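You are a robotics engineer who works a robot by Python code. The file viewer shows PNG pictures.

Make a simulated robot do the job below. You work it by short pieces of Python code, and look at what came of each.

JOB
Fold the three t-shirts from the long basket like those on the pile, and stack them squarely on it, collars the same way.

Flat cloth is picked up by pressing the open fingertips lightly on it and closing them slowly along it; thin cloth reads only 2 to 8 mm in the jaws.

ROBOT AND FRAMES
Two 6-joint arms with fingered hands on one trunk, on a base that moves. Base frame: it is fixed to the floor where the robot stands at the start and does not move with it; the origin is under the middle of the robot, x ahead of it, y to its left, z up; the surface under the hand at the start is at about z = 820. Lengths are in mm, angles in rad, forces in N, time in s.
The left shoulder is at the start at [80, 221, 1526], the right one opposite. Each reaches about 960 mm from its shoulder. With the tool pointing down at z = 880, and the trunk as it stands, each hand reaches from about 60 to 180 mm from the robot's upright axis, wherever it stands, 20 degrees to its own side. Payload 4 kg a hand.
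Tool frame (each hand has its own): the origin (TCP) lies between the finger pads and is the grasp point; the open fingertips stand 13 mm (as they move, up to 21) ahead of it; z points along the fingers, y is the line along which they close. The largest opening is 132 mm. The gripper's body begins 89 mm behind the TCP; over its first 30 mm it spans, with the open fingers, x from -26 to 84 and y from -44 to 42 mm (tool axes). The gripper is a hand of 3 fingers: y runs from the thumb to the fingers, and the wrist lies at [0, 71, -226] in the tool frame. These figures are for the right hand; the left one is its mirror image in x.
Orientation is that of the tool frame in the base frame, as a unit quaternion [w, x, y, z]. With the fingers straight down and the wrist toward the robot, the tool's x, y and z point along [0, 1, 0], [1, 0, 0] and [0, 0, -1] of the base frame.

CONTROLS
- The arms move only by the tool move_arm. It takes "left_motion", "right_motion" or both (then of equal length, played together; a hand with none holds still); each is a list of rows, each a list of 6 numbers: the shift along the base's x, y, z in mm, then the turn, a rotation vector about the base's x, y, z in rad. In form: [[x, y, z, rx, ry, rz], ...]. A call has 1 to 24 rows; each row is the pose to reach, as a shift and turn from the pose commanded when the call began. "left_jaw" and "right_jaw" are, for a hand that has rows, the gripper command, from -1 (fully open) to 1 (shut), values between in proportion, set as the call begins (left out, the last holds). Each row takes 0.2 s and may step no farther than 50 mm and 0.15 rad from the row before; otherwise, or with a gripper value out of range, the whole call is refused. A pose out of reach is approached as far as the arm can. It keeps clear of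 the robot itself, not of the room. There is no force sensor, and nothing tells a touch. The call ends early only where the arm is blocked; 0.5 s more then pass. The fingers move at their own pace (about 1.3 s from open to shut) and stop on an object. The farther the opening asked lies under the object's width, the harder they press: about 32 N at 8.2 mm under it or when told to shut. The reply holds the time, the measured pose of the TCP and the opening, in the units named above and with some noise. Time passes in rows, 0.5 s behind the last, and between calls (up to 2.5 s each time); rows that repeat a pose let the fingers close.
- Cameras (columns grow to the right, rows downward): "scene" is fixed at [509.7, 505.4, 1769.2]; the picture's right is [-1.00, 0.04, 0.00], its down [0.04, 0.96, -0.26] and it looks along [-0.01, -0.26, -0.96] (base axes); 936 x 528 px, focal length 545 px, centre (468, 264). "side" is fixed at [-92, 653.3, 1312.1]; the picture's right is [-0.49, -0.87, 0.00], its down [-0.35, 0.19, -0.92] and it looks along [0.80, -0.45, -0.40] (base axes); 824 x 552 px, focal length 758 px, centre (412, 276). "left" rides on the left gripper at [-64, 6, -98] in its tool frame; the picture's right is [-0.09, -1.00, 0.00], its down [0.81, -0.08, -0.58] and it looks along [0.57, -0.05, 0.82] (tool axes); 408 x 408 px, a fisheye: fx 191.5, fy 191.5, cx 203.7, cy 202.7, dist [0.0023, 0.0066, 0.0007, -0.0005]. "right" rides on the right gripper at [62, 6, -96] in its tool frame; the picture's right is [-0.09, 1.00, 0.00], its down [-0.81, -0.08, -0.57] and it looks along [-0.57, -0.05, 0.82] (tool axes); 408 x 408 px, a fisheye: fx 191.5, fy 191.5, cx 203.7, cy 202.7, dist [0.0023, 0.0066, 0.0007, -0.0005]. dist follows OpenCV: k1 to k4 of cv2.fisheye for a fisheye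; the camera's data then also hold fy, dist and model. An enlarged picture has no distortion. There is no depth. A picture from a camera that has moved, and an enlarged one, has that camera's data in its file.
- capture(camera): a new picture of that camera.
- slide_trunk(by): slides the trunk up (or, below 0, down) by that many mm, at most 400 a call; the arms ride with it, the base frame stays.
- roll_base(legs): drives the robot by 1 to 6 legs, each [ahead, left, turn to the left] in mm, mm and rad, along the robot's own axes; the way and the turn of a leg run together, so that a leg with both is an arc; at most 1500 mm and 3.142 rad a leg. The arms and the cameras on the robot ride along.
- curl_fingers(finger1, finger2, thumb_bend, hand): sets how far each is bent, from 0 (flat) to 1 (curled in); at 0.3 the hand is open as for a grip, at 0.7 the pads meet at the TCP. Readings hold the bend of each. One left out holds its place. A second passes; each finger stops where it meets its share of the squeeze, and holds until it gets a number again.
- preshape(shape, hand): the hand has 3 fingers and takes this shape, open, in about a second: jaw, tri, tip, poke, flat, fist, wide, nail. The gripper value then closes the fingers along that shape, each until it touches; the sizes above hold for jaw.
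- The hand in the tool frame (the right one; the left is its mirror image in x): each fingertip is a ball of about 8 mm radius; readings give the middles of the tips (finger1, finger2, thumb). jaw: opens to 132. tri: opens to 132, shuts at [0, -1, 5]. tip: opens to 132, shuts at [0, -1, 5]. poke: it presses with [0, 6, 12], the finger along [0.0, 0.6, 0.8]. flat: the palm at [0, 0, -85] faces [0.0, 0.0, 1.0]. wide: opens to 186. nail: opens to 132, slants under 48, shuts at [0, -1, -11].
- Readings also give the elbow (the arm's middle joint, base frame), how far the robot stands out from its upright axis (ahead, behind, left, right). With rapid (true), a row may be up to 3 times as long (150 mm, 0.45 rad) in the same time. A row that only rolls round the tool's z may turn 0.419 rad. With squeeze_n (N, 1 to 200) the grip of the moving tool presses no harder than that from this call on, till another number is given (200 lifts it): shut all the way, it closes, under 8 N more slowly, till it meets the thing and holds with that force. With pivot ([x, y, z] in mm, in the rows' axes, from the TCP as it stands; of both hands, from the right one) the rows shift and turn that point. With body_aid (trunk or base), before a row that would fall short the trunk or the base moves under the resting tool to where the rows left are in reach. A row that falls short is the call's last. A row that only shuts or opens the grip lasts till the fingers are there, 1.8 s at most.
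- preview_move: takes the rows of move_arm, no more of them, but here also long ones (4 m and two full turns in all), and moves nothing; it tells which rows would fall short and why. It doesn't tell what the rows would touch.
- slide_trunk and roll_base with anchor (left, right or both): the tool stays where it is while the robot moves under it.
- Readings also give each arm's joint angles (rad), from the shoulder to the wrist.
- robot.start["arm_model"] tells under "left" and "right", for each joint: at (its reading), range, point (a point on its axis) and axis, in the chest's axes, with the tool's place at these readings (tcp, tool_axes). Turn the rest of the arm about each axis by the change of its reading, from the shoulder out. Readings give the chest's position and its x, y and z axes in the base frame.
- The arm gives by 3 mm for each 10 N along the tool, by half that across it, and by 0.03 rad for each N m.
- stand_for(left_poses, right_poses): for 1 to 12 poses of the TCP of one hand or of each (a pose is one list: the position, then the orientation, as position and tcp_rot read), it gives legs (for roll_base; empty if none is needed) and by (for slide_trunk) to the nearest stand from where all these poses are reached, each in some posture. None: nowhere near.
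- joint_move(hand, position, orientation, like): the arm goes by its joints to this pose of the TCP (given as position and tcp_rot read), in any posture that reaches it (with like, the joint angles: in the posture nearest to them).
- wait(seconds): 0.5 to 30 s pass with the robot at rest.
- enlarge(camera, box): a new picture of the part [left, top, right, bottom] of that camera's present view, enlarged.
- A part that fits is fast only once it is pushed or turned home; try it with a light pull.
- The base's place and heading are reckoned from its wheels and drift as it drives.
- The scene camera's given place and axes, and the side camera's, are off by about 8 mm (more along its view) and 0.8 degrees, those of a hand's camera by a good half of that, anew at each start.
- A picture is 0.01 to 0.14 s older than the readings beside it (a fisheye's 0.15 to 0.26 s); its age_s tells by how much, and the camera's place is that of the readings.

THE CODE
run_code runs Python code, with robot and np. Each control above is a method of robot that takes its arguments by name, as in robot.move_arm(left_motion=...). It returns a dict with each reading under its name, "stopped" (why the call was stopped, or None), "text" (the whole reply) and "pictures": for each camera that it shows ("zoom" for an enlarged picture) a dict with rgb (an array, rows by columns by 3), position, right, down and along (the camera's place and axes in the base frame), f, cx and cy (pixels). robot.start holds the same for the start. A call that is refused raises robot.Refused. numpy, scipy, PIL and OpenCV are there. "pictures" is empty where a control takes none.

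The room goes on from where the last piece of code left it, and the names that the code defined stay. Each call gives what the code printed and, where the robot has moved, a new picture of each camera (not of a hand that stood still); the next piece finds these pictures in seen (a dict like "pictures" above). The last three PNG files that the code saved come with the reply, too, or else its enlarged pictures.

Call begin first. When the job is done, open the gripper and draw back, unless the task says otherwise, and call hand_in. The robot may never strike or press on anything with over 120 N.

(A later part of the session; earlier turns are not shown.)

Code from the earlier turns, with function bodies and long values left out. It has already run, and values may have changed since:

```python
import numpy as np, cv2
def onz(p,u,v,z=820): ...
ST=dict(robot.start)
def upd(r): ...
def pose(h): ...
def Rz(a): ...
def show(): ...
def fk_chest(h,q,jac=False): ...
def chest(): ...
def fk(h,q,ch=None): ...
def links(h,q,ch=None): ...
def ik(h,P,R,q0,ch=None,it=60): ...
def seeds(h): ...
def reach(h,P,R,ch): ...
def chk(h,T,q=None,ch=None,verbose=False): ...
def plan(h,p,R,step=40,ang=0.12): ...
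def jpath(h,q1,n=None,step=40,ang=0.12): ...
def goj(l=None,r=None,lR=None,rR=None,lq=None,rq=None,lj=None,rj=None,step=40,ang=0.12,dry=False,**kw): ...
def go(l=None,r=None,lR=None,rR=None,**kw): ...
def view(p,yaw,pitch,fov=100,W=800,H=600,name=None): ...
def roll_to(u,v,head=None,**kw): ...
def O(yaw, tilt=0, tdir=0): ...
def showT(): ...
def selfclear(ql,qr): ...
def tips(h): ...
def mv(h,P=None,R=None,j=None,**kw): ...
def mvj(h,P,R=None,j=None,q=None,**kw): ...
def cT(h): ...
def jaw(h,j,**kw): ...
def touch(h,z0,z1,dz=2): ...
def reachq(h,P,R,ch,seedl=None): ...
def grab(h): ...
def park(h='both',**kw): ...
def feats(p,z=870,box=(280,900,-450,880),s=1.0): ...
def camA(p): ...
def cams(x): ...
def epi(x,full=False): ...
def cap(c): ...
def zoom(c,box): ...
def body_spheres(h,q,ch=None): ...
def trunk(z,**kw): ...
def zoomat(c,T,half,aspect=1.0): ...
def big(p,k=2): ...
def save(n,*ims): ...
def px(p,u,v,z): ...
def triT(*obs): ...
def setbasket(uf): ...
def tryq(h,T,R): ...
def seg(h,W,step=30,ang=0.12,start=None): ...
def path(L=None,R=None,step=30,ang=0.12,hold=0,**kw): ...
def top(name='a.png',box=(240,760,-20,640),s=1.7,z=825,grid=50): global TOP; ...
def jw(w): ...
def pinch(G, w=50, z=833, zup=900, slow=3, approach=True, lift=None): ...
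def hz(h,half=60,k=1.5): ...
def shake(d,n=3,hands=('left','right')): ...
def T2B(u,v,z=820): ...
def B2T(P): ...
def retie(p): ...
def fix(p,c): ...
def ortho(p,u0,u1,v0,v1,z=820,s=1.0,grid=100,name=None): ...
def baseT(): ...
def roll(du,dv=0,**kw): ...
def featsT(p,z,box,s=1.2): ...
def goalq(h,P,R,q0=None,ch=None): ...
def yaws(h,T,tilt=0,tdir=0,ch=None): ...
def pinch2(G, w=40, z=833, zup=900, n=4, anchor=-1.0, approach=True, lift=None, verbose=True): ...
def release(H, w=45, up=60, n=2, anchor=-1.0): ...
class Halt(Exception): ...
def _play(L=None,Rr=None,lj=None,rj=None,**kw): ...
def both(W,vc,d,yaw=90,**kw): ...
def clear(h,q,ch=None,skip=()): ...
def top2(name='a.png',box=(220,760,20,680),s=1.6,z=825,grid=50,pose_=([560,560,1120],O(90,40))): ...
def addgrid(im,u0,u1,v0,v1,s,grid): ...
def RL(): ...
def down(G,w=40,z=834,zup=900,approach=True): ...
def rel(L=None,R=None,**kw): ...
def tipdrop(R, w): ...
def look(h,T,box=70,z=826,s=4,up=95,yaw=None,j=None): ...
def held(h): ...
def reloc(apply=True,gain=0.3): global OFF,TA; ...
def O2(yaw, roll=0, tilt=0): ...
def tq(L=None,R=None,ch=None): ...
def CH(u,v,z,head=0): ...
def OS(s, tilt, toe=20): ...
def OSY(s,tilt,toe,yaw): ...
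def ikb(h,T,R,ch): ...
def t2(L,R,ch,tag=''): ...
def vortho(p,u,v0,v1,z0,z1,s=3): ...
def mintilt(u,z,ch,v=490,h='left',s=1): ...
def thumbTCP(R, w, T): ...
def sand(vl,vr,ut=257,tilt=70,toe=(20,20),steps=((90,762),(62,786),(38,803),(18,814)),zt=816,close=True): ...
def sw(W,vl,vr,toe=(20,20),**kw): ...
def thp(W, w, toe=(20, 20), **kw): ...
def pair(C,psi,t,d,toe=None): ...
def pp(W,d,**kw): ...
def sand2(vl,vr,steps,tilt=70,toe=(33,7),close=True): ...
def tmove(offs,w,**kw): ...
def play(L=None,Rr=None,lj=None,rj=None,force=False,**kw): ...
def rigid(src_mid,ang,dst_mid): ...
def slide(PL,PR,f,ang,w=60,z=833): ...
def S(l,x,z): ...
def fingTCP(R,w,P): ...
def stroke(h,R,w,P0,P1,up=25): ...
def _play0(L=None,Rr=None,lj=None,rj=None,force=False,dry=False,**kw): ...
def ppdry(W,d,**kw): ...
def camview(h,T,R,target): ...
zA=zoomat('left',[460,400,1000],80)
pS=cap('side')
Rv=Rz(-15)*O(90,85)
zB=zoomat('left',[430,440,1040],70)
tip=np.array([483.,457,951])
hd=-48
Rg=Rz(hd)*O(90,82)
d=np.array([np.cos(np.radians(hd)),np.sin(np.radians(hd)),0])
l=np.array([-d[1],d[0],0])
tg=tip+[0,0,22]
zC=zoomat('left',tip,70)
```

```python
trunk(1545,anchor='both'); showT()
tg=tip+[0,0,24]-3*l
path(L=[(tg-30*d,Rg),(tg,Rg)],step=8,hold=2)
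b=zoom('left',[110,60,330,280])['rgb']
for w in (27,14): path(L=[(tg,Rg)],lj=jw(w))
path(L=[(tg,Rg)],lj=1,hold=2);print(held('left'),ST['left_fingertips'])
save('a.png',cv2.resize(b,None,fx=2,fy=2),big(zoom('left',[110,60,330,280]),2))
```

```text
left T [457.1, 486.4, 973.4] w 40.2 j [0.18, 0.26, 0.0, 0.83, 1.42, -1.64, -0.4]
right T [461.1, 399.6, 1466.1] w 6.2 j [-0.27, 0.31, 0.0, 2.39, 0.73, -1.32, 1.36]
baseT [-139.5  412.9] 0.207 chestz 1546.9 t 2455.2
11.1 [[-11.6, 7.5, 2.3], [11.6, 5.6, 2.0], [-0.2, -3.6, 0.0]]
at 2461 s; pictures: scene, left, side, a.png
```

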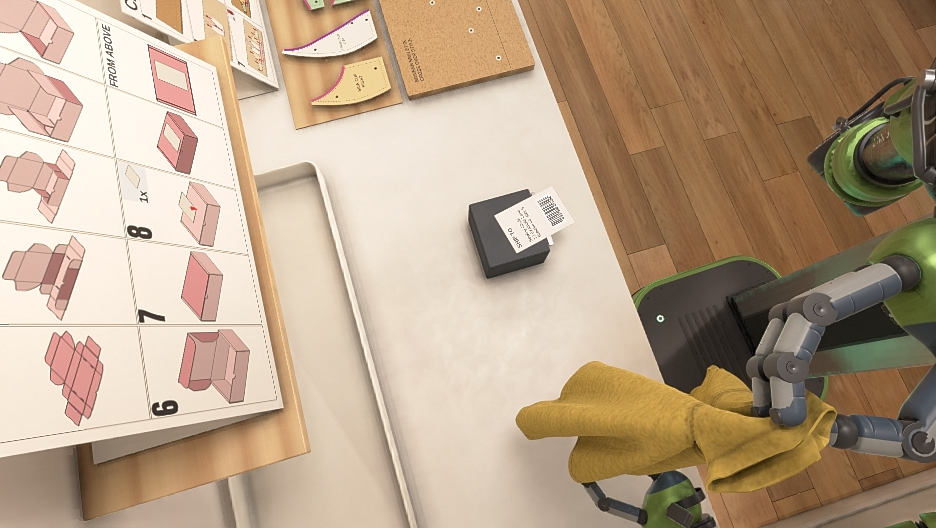

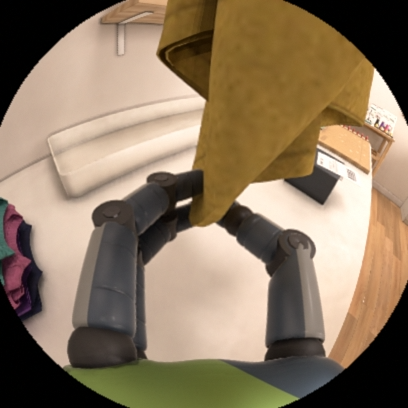

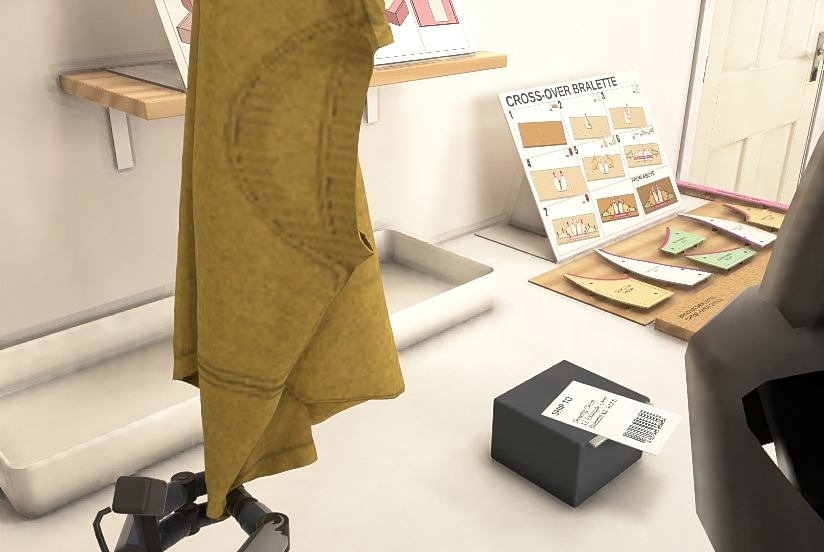

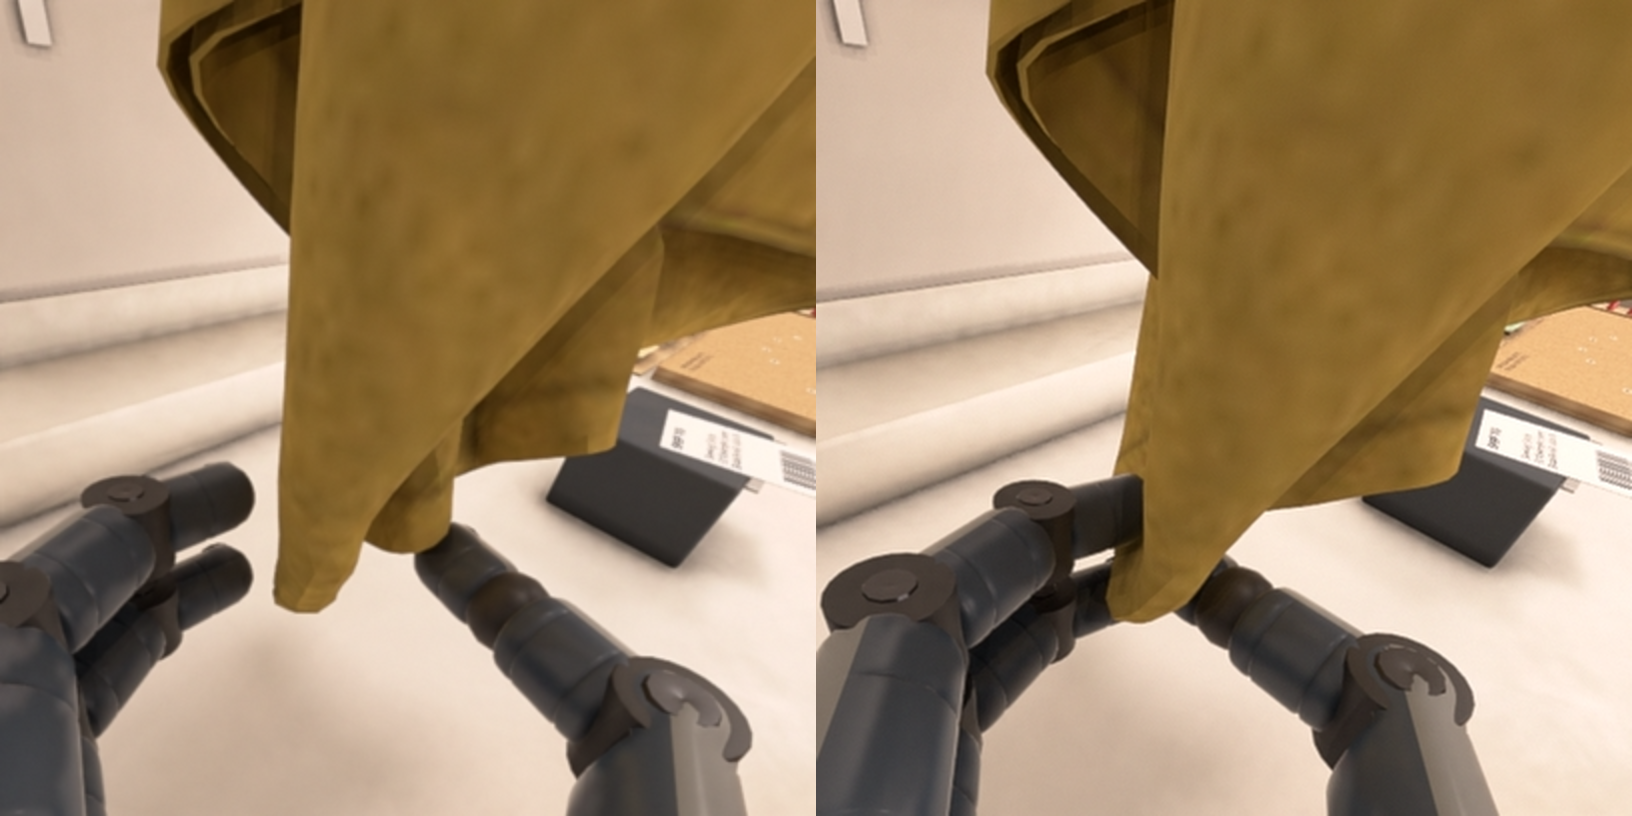

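```python
trunk(1577,anchor='both')
path(L=[([470,520,1030],Rz(-40)*O(90,80)),([470,580,1130],Rz(-20)*O(90,78)),([480,630,1250],O(90,76)),([490,645,1320],O(90,76))],
     R=[([465,370,1450],Rz(15)*O(-90,83)),([470,320,1420],Rz(10)*O(-90,80)),([480,250,1370],O(-90,78)),([490,205,1320],O(-90,76))],step=30)
upd(robot.wait(seconds=1));showT(); print(held('right'),held('left'))
```

```text
left T [489.7, 644.3, 1319.6] w 6.8 j [0.26, 0.01, 0.0, 2.21, 1.03, -1.23, 0.95]
right T [487.9, 203.6, 1320.5] w 6.2 j [0.16, 0.0, 0.0, 2.22, 0.96, -1.17, 1.0]
baseT [-139.5  412.9] 0.207 chestz 1575.5 t 2467.8
12.1 11.1
at 2468 s; pictures: scene, right, left, side
```

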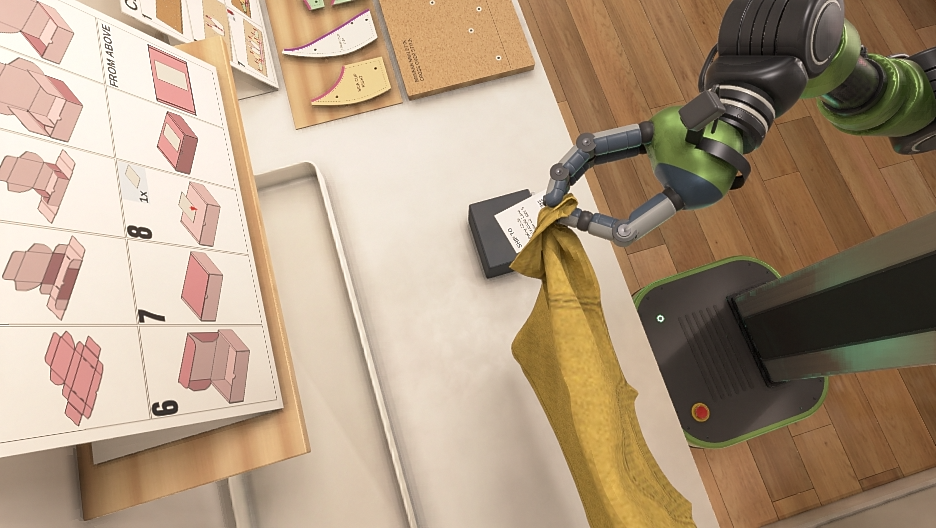

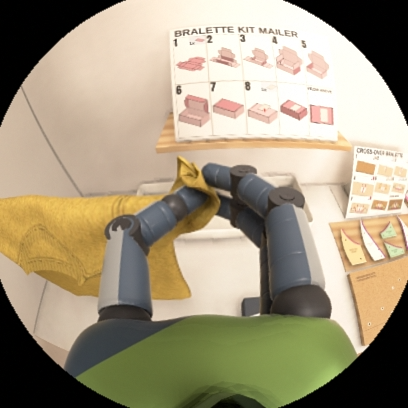

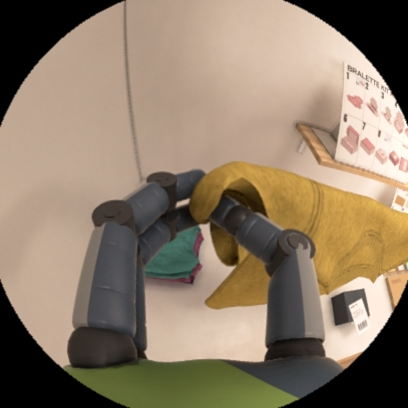

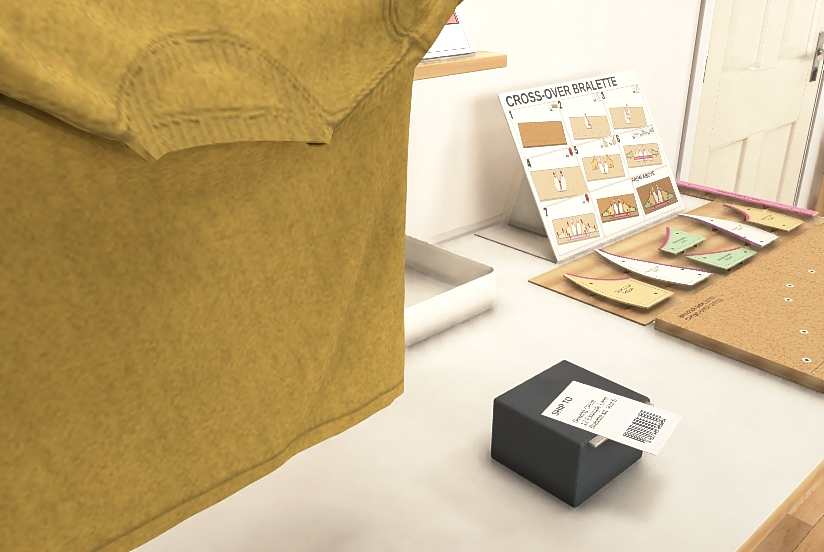

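```python
vc=424;dd=458
both([(490,1320,76)],vc,dd)
shake([0,0,-35],n=2); upd(robot.wait(seconds=1.5))
showT(); print(held('right'),held('left'))
```

```text
left T [491.5, 651.8, 1320.0] w 6.8 j [0.29, 0.02, 0.0, 2.2, 1.05, -1.25, 0.94]
right T [488.9, 194.4, 1322.8] w 6.2 j [0.18, 0.01, 0.0, 2.21, 0.99, -1.2, 0.99]
baseT [-139.5  412.9] 0.207 chestz 1574.6 t 2472.6
12.1 11.1
at 2473 s; pictures: scene, right, left, side
```

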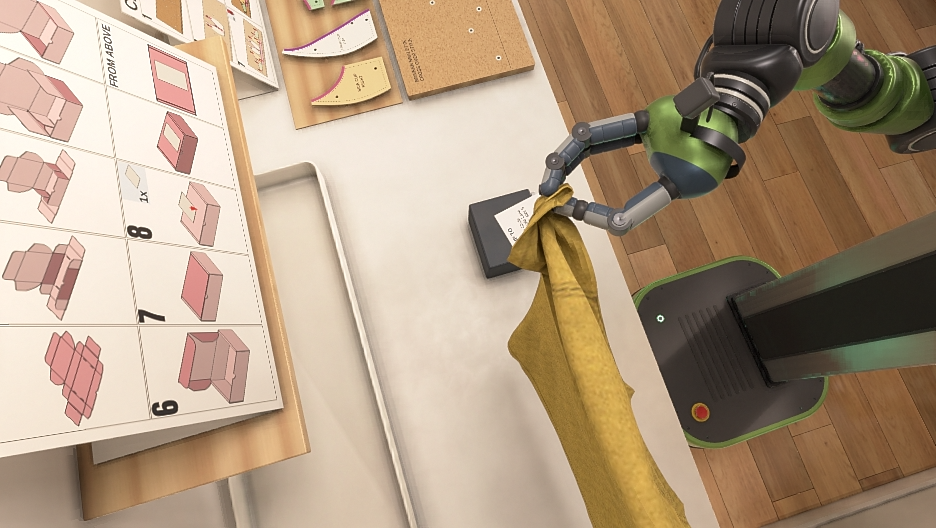

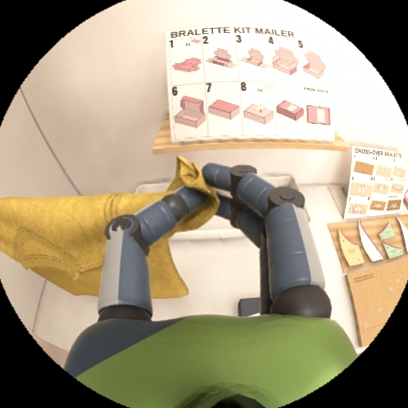

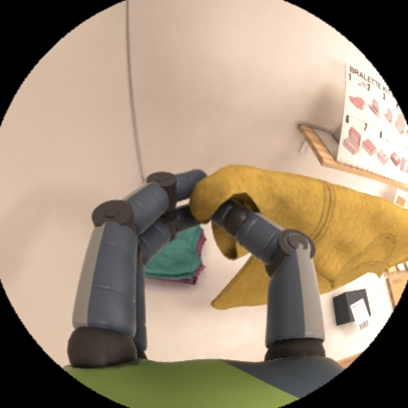

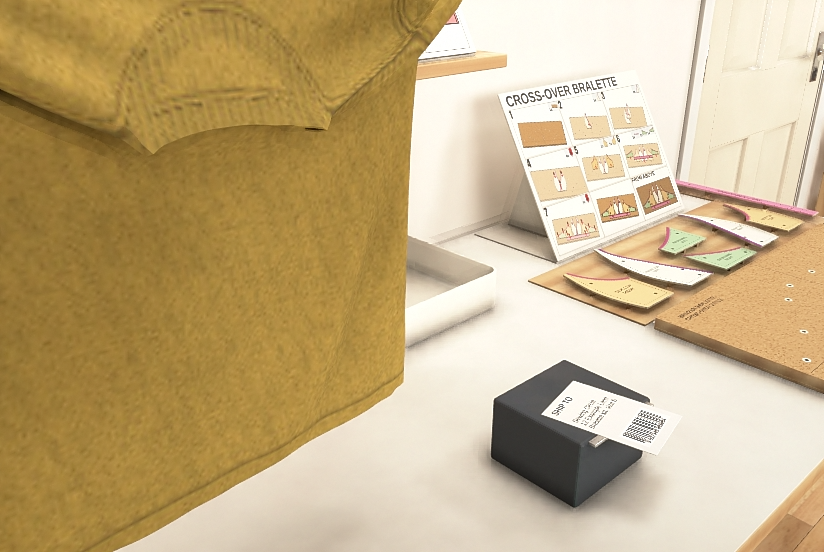

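```python
ps=cap('scene');pr=cap('right');pl=cap('left');pS=cap('side')
print('hem R',triT((ps,508,345),(pS,403,383)),triT((ps,508,345),(pr,188,294),(pS,403,383)))
print('neck R',triT((ps,636,397),(pS,328,127)))
print('neck L',triT((ps,683,506),(pS,152,153)))
for z_ in (900,930): print('hem L',B2T(onz(pl,212,305,z_)))
```

```text
hem R (array([508.5, 268.3, 954.6]), array([12.1, 12.1])) (array([509.6, 265.6, 952.3]), array([13.5,  3.2, 11.1]))
neck R (array([ 439.7,  384.3, 1212.6]), array([5.9, 5.9]))
neck L (array([ 439.5,  491.2, 1216.9]), array([2., 2.]))
hem L [502.71 590.73 900.  ]
hem L [497.56 594.77 930.  ]
at 2473 s; pictures: none, as the robot has not moved
```

```python
both([(600,1290,70),(695,1265,66)],vc,dd,step=25); upd(robot.wait(seconds=1))
both([(695,1215,64),(680,1180,62),(600,1105,55),(490,1010,46),(390,960,40),(315,938,35)],vc,dd,step=22)
showT(); print(held('right'),held('left'))
top('a.png',box=(200,720,100,680))
```

```text
left T [313.9, 654.5, 940.3] w 6.7 j [0.39, -0.3, 0.0, 1.74, 0.9, -1.32, 0.78]
right T [313.9, 192.9, 937.6] w 6.1 j [0.25, -0.31, 0.0, 1.75, 0.9, -1.22, 0.86]
baseT [-139.5  412.9] 0.207 chestz 1575.1 t 2484.1
12.1 11.1
at 2485 s; pictures: scene, right, left, side, a.png
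```

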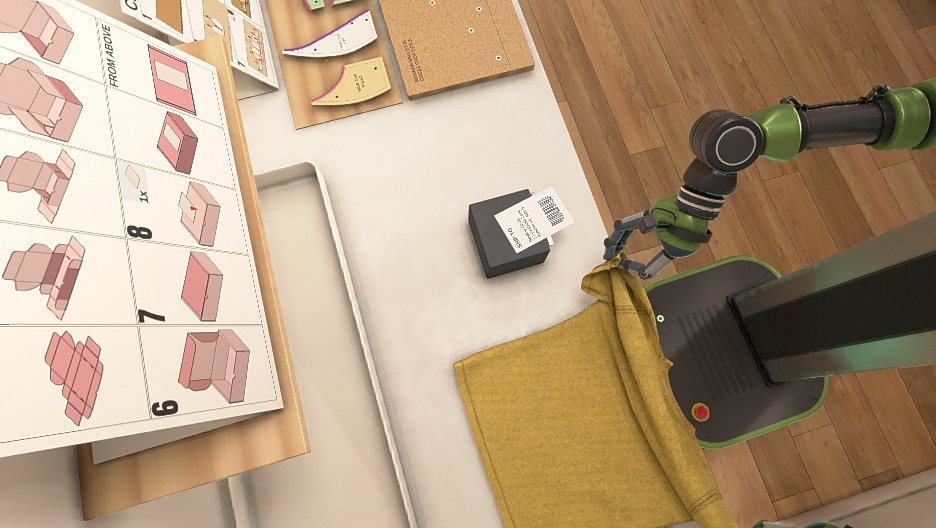

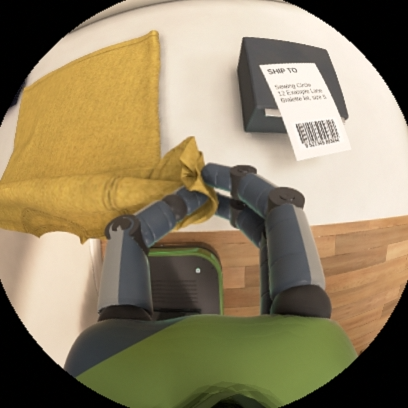

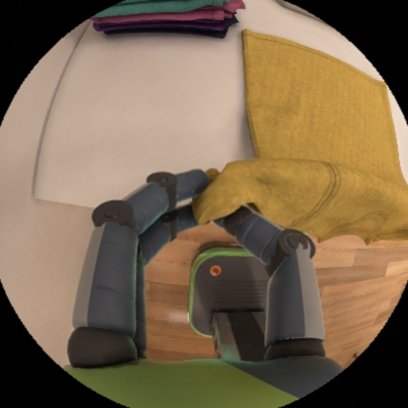

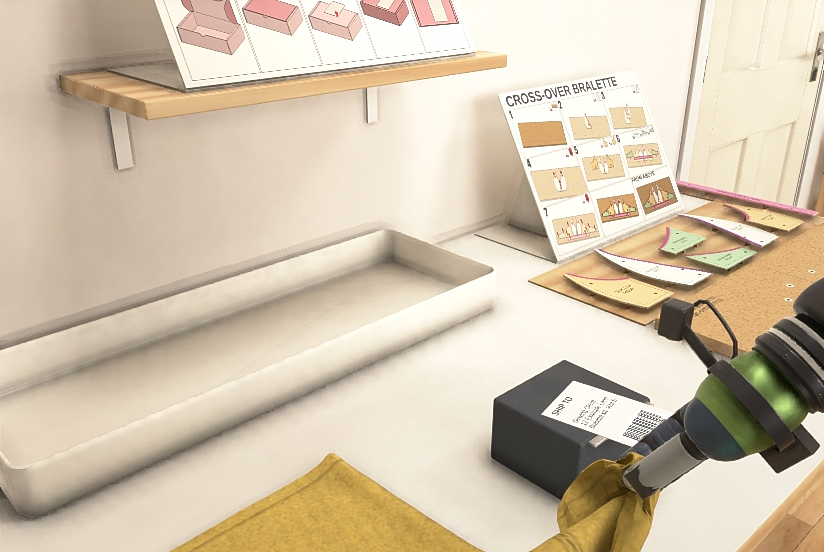

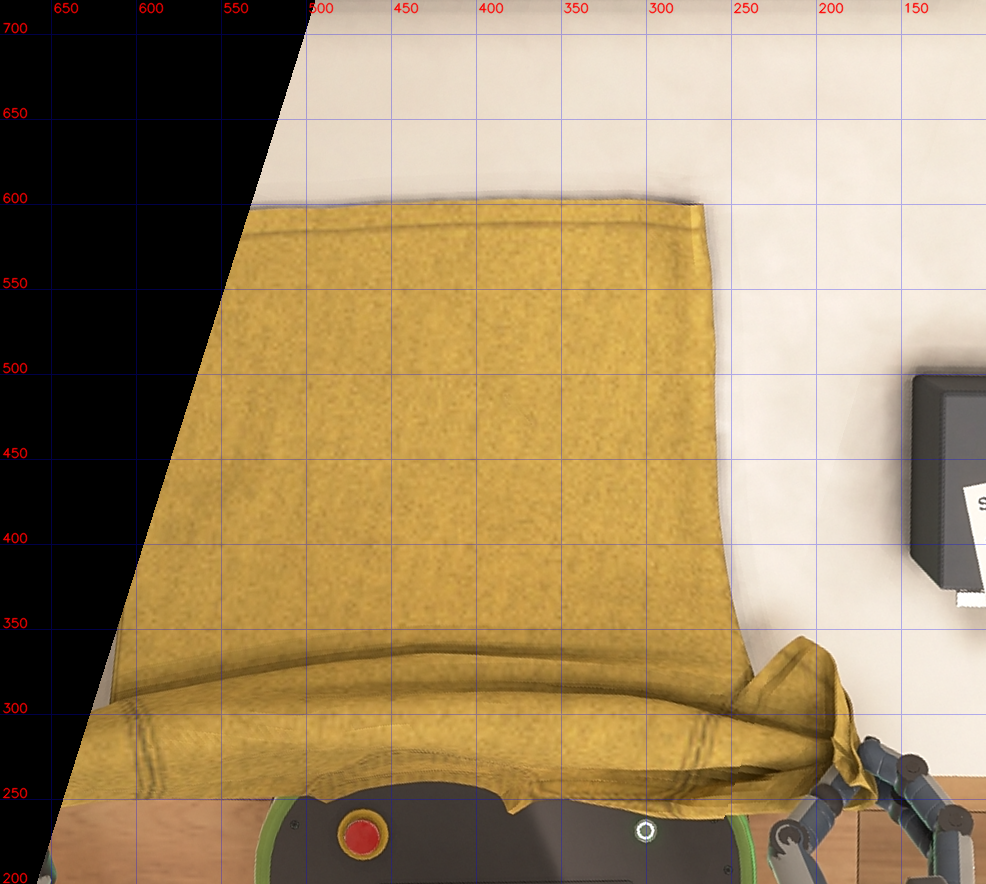

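```python
path(L=[([298,660,905],O(90,30)),([292,664,858],O(90,24))],R=[([298,205,908],O(-90,30)),([288,212,868],O(-90,24))],step=12)
save('b.png',top(None,box=(200,720,100,680),s=1.4))
rel([0,0,0],None,lj=jw(34),hold=2)
rel([[-12,22,15],[-10,30,75]],None,step=20)
print(B2T(pose('left')[0]))
tq(L=([480,530,833],O(90,0)))
top('a.png',box=(200,720,100,680),s=1.4)
```

```text
[280.4  694.96 932.9 ]
  left [480, 530, 833] e0.108 m0.40 [-0.04, 0.6, 0.0, 0.43, 0.75, -1.12, 1.26] (69, 'fing', 'table') self
at 2492 s; pictures: scene, right, left, side, b.png, a.png
```

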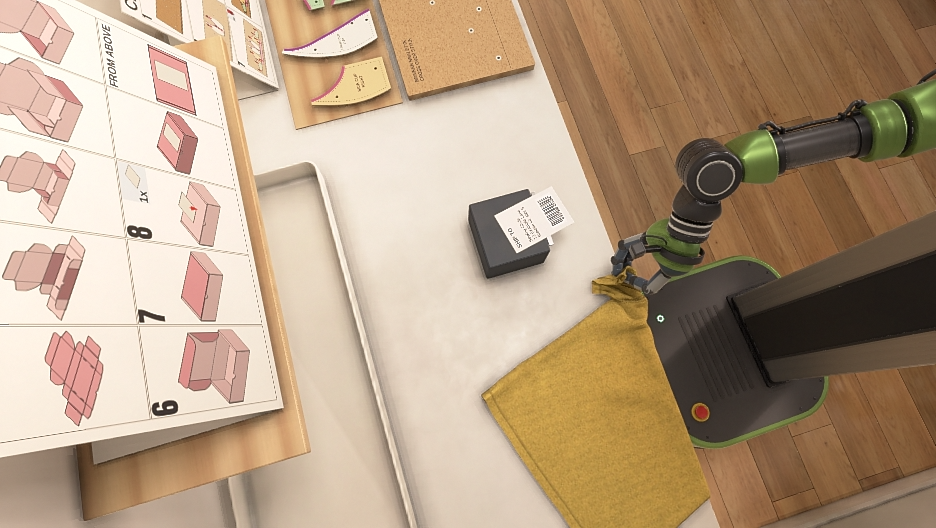

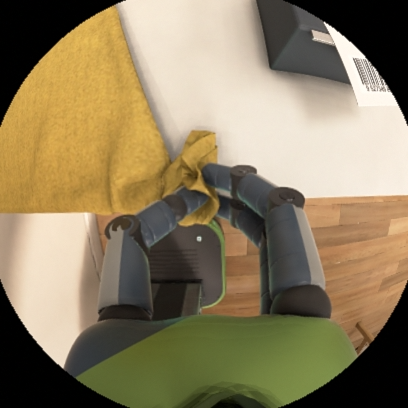

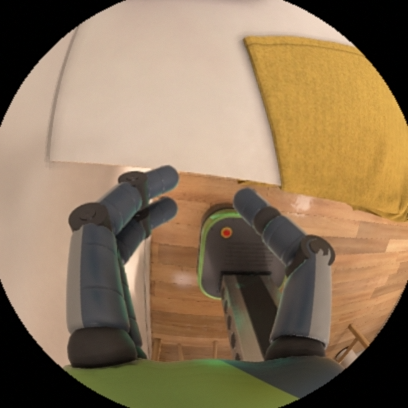

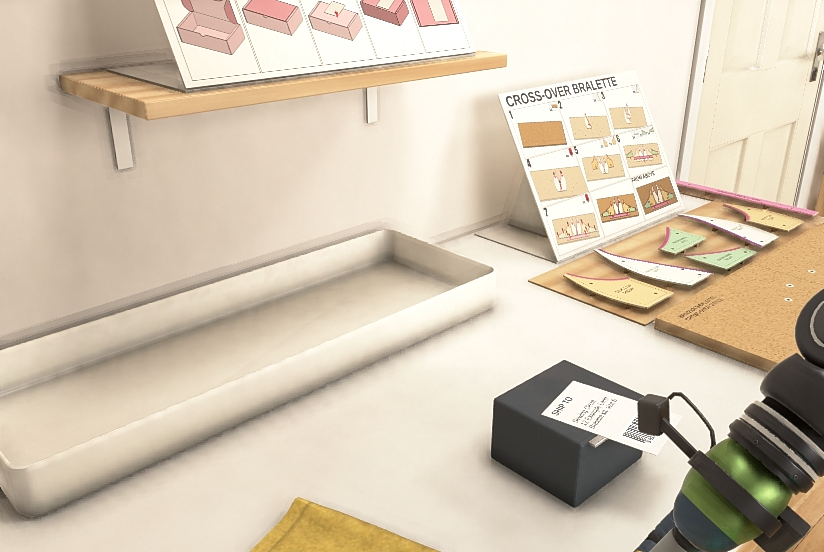

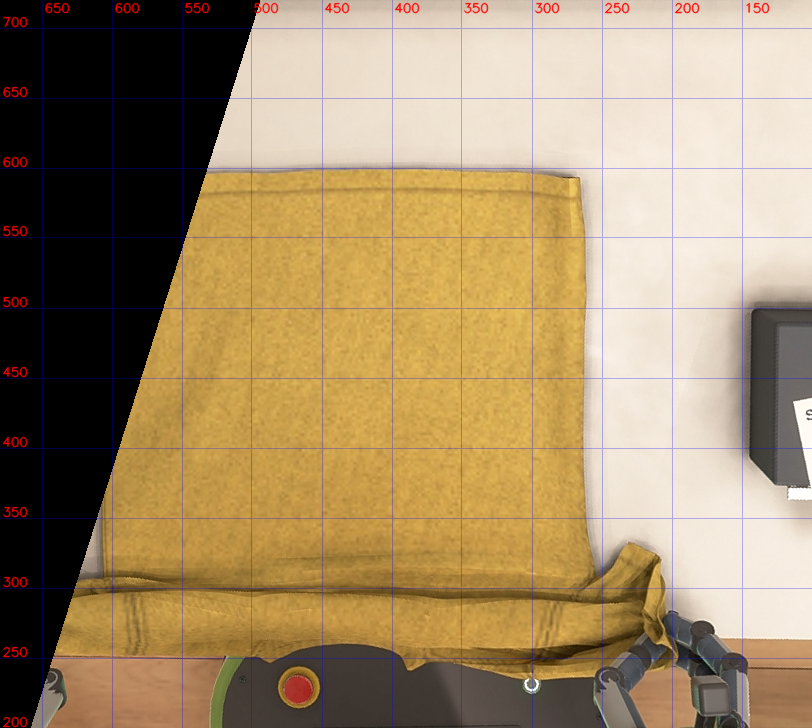

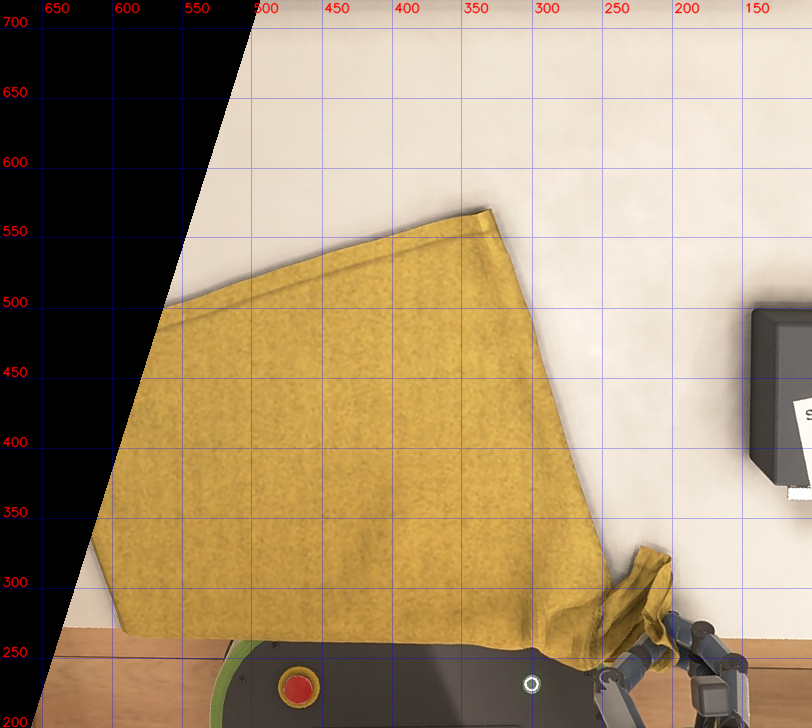

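```python
p=cap('scene');im=ortho(p,270,650,200,640,z=825,s=1,grid=0).astype(int)
m=(im[...,0]-im[...,2]>85)&(im[...,0]>120)
dt=cv2.distanceTransform(np.pad(m,1).astype(np.uint8),cv2.DIST_L2,5)[1:-1,1:-1]
i,j=np.unravel_index(dt.argmax(),dt.shape);pu,pv=650-i,640-j
print(m.sum(),dt.max(),pu,pv)
if dt.max()>45:
    pu=min(pu,400);pv=max(pv,430)
    path(L=[([pu,pv,900],O(90,12)),([pu,pv,850],O(90,8)),([pu,pv,833.5],O(90,8))],step=[48,40,10],lj=jw(50))
    print(tips('left'))
showT()
```

```text
38 2.0 279 231
left T [280.4, 695.0, 932.9] w 34.6 j [0.52, -0.25, 0.0, 1.75, 0.79, -1.56, 0.88]
right T [287.0, 210.2, 868.0] w 6.1 j [0.18, -0.26, 0.0, 1.56, 0.83, -1.2, 0.95]
baseT [-139.5  412.9] 0.207 chestz 1574.8 t 2491.9
at 2495 s; pictures: none, as the robot has not moved
```

```python
print(held('right'))
mvj('left',[300,660,1030],O(88,40))
path(R=[([262,225,880],O(-90,24))],step=12)
roll(-115,0,anchor='right')
path(R=[([240,300,920],O(-90,27)),([240,330,1150],O(-90,55)),([310,350,1390],O(-90,80)),([440,370,1450],O(-90,83))],step=30)
mvj('left',[300,620,1060],O(85,45))
roll(135,0,anchor='both')
path(R=[([460,400,1465],Rz(15)*O(-90,83))])
trunk(1547,anchor='both')
Rv=Rz(-50)*O(90,88)
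mvj('left',[350,555,960],Rv,j=jw(60)); upd(robot.wait(seconds=1.5)); showT();print(held('right'))
zA=zoomat('left',[460,410,1000],80)
save('a.png',big(cap('left'),2),big(zA,2))
```

```text
13.0
left T [351.7, 554.9, 960.8] w 59.7 j [0.43, 0.13, 0.0, 0.84, 1.31, -1.89, -0.62]
right T [460.3, 399.8, 1464.6] w 6.1 j [-0.26, 0.28, 0.0, 2.36, 0.74, -1.29, 1.32]
baseT [-146.7  407. ] 0.212 chestz 1560.1 t 2521.7
10.8
at 2522 s; pictures: scene, right, left, side, a.png
```

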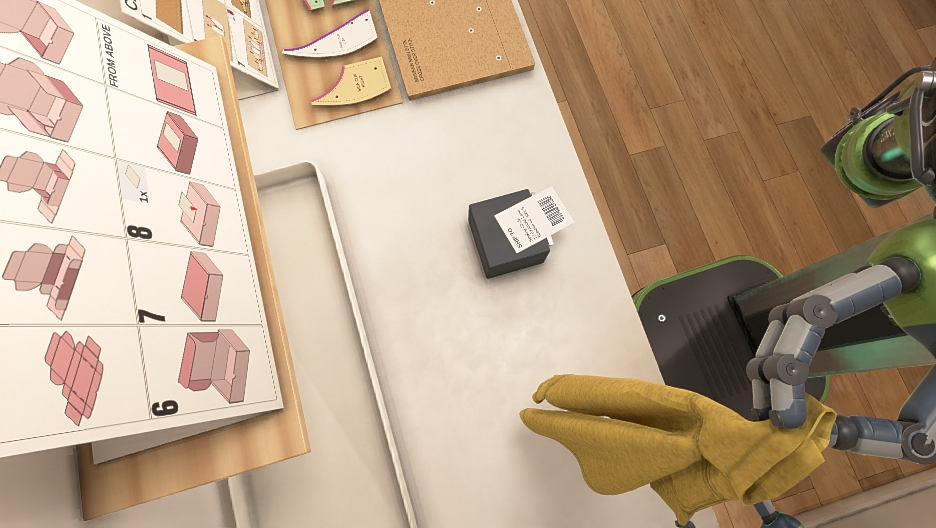

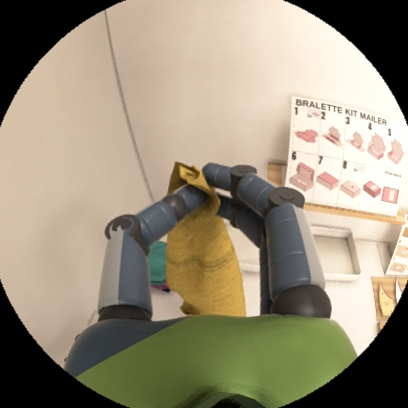

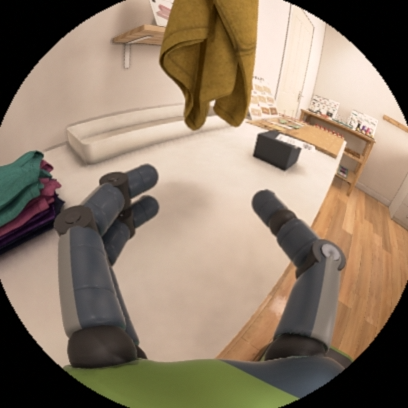

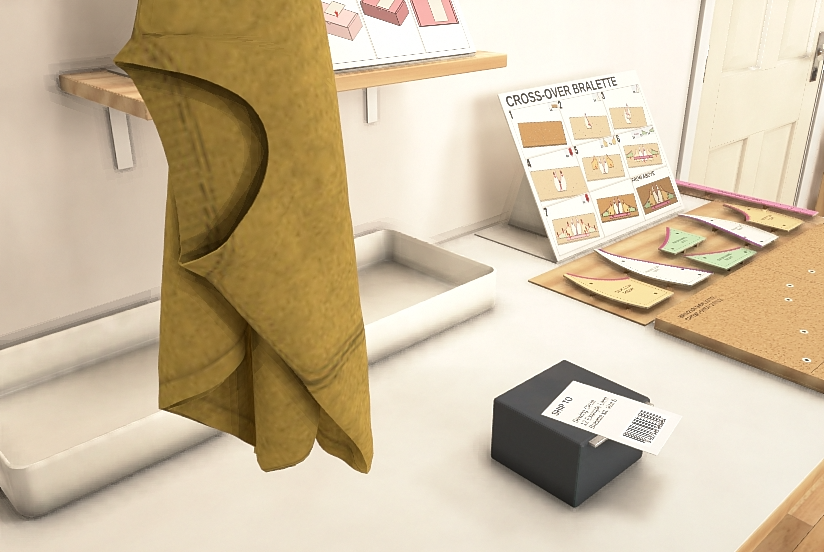

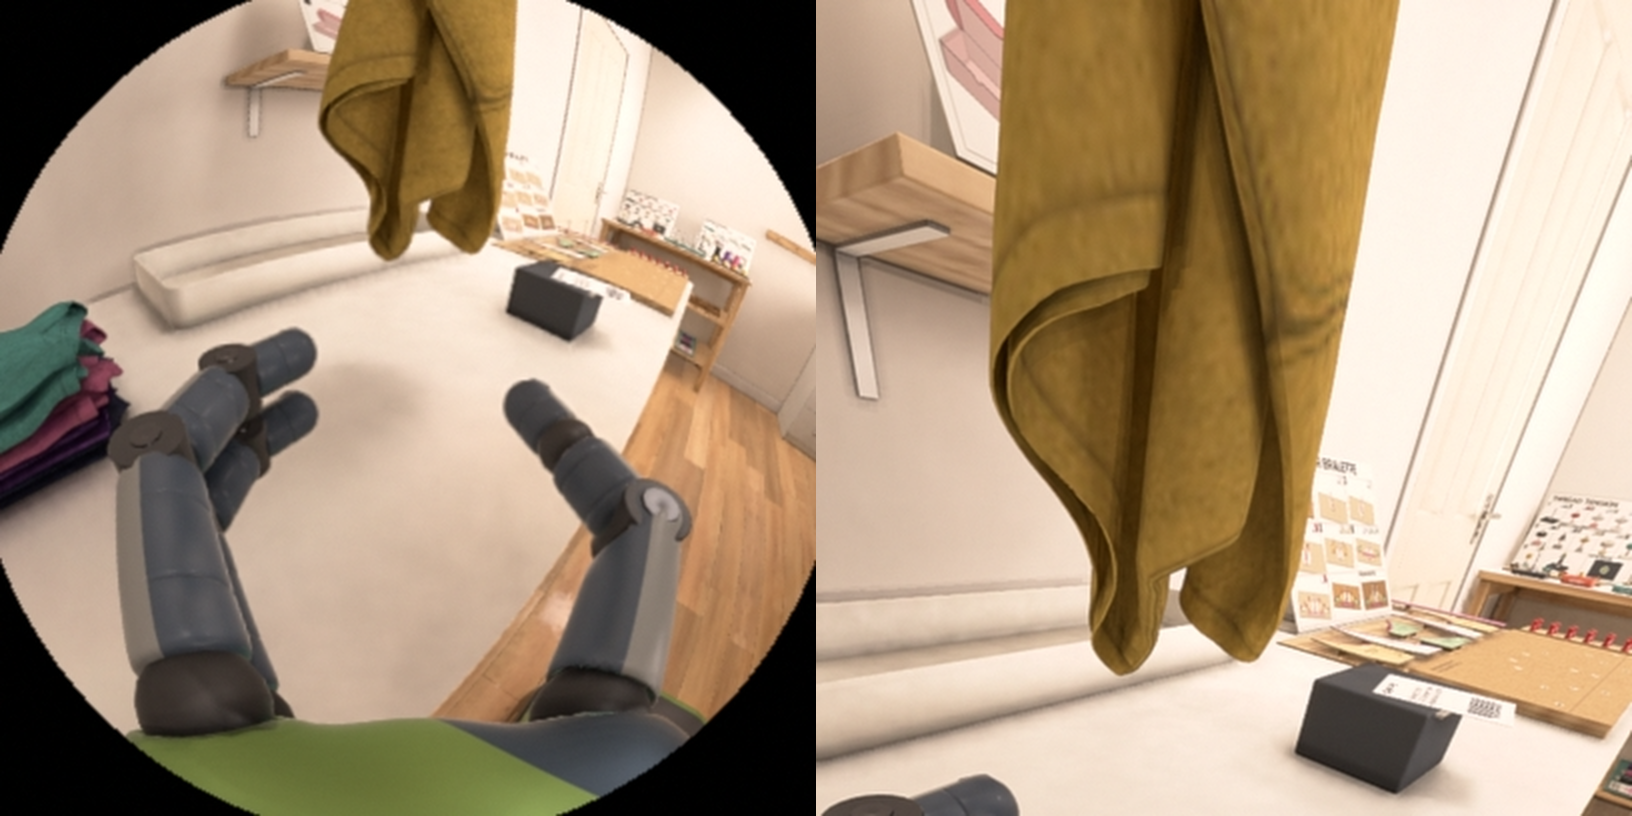

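```python
pS=cap('side')
print(triT((zA,218.5,331),(pS,366,473)))
Rv=Rz(-10)*O(90,85)
path(L=[([310,410,980],Rv)]); upd(robot.wait(seconds=1.0)); showT()
zB=zoomat('left',[450,390,1020],70)
save('a.png',big(cap('left'),2),big(zB,2))
```

```text
(array([443.7, 357.4, 949.2]), array([5.7, 5.7]))
left T [312.5, 408.5, 980.4] w 59.9 j [-0.59, -0.33, 0.0, 1.42, 2.55, -0.49, -1.0]
right T [460.3, 399.3, 1464.6] w 6.1 j [-0.26, 0.29, 0.0, 2.36, 0.75, -1.29, 1.32]
baseT [-146.7  407. ] 0.212 chestz 1559.7 t 2524.6
at 2525 s; pictures: scene, left, side, a.png
```

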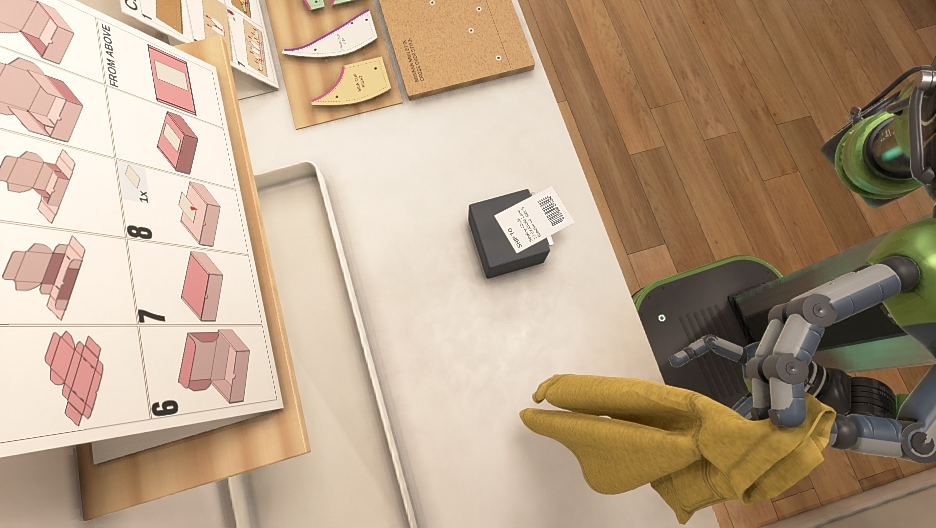

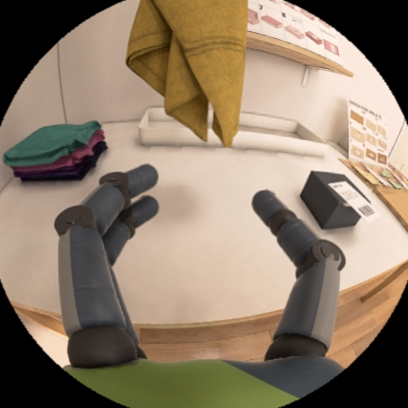

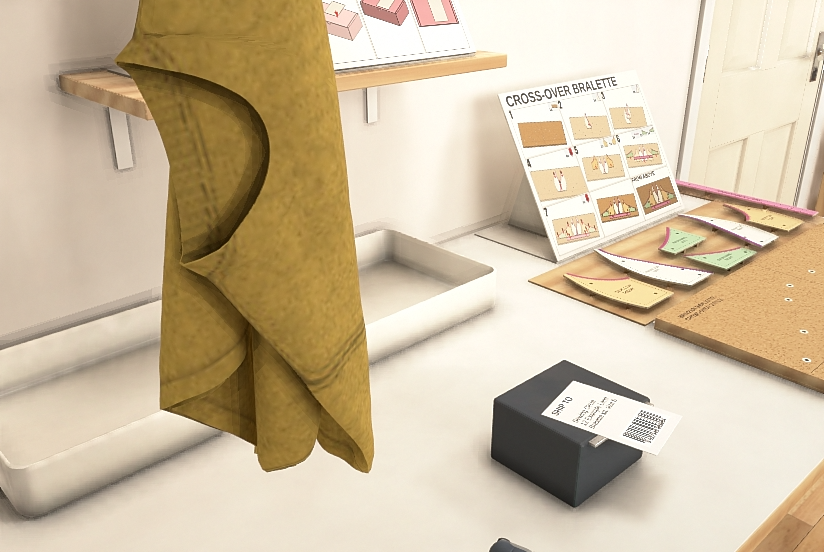

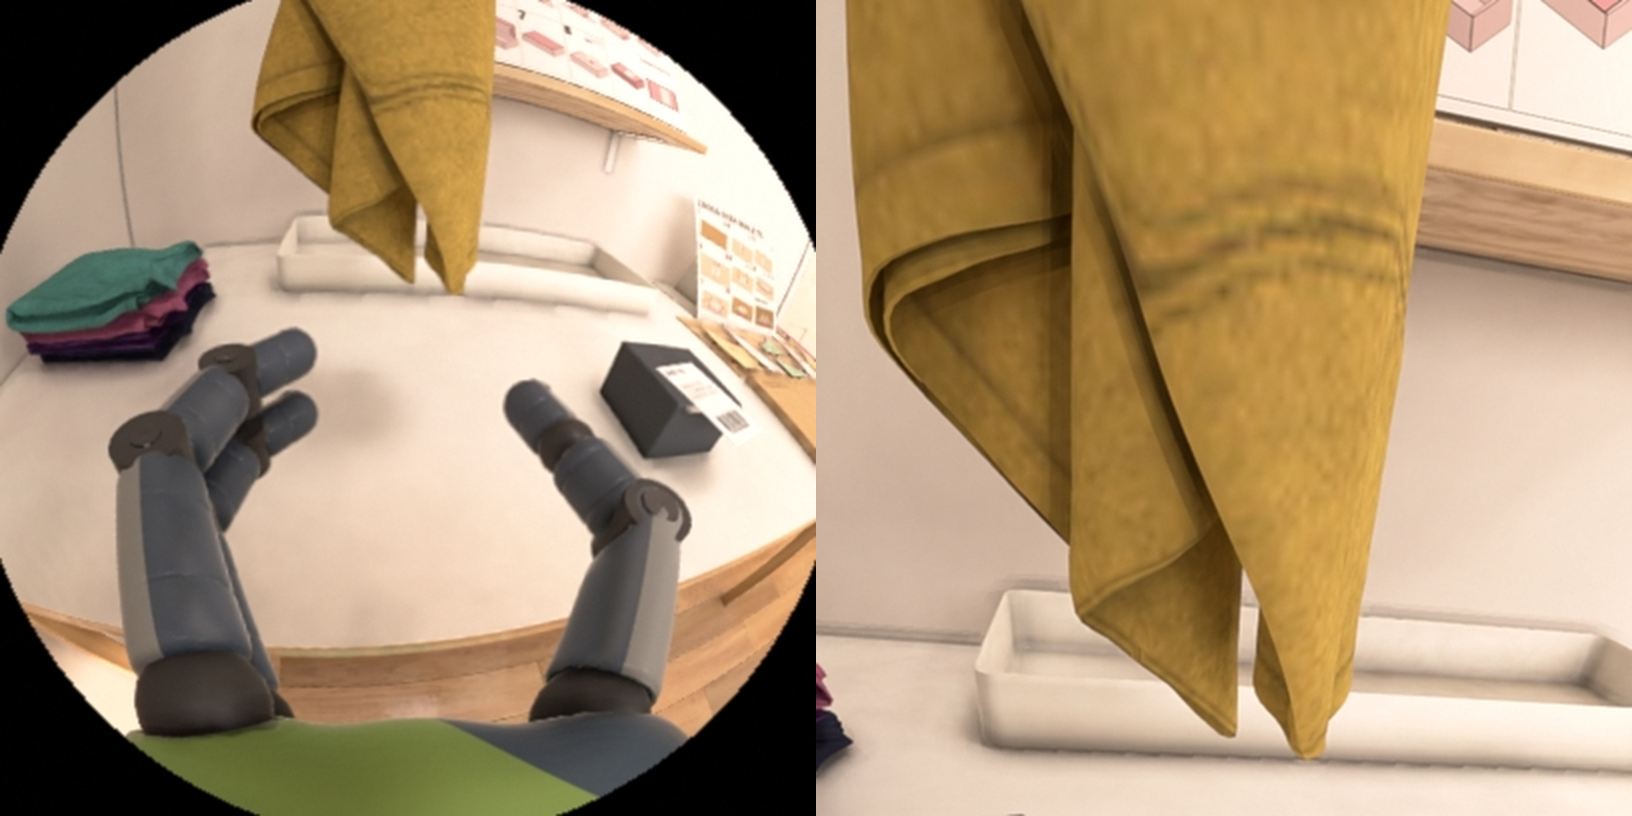

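```python
tip,e=triT((zA,218.5,331),(zB,247,379));print(tip,e)
hd=-15
Rg=Rz(hd)*O(90,82);d=np.array([np.cos(np.radians(hd)),np.sin(np.radians(hd)),0]);l=np.array([-d[1],d[0],0])
tg=tip+[0,0,24]
tq(L=(tg,Rg))
path(L=[(tg-45*d,Rg)],step=20,lj=jw(40),hold=3);upd(robot.wait(seconds=1));showT()
zC=zoomat('left',tip,70);save('a.png',big(cap('left'),2),big(zC,2));print(np.array(px(zC,*tip))*2)
```

```text
[453.7 348.8 949.5] [0.1 0.1]
  left [453.7 348.8 973.5] e0.000 m0.76 [-0.44, 0.07, 0.0, 1.05, 2.1, -0.6, -0.58] (101, 'box', 'table') self 
left T [412.5, 358.6, 974.7] w 39.2 j [-0.48, -0.06, 0.0, 1.21, 2.1, -0.56, -0.57]
right T [461.1, 398.3, 1464.9] w 6.1 j [-0.26, 0.28, 0.0, 2.36, 0.74, -1.29, 1.32]
baseT [-146.7  407. ] 0.212 chestz 1560.1 t 2527.6
[414.71 428.67]
at 2528 s; pictures: scene, left, side, a.png
```

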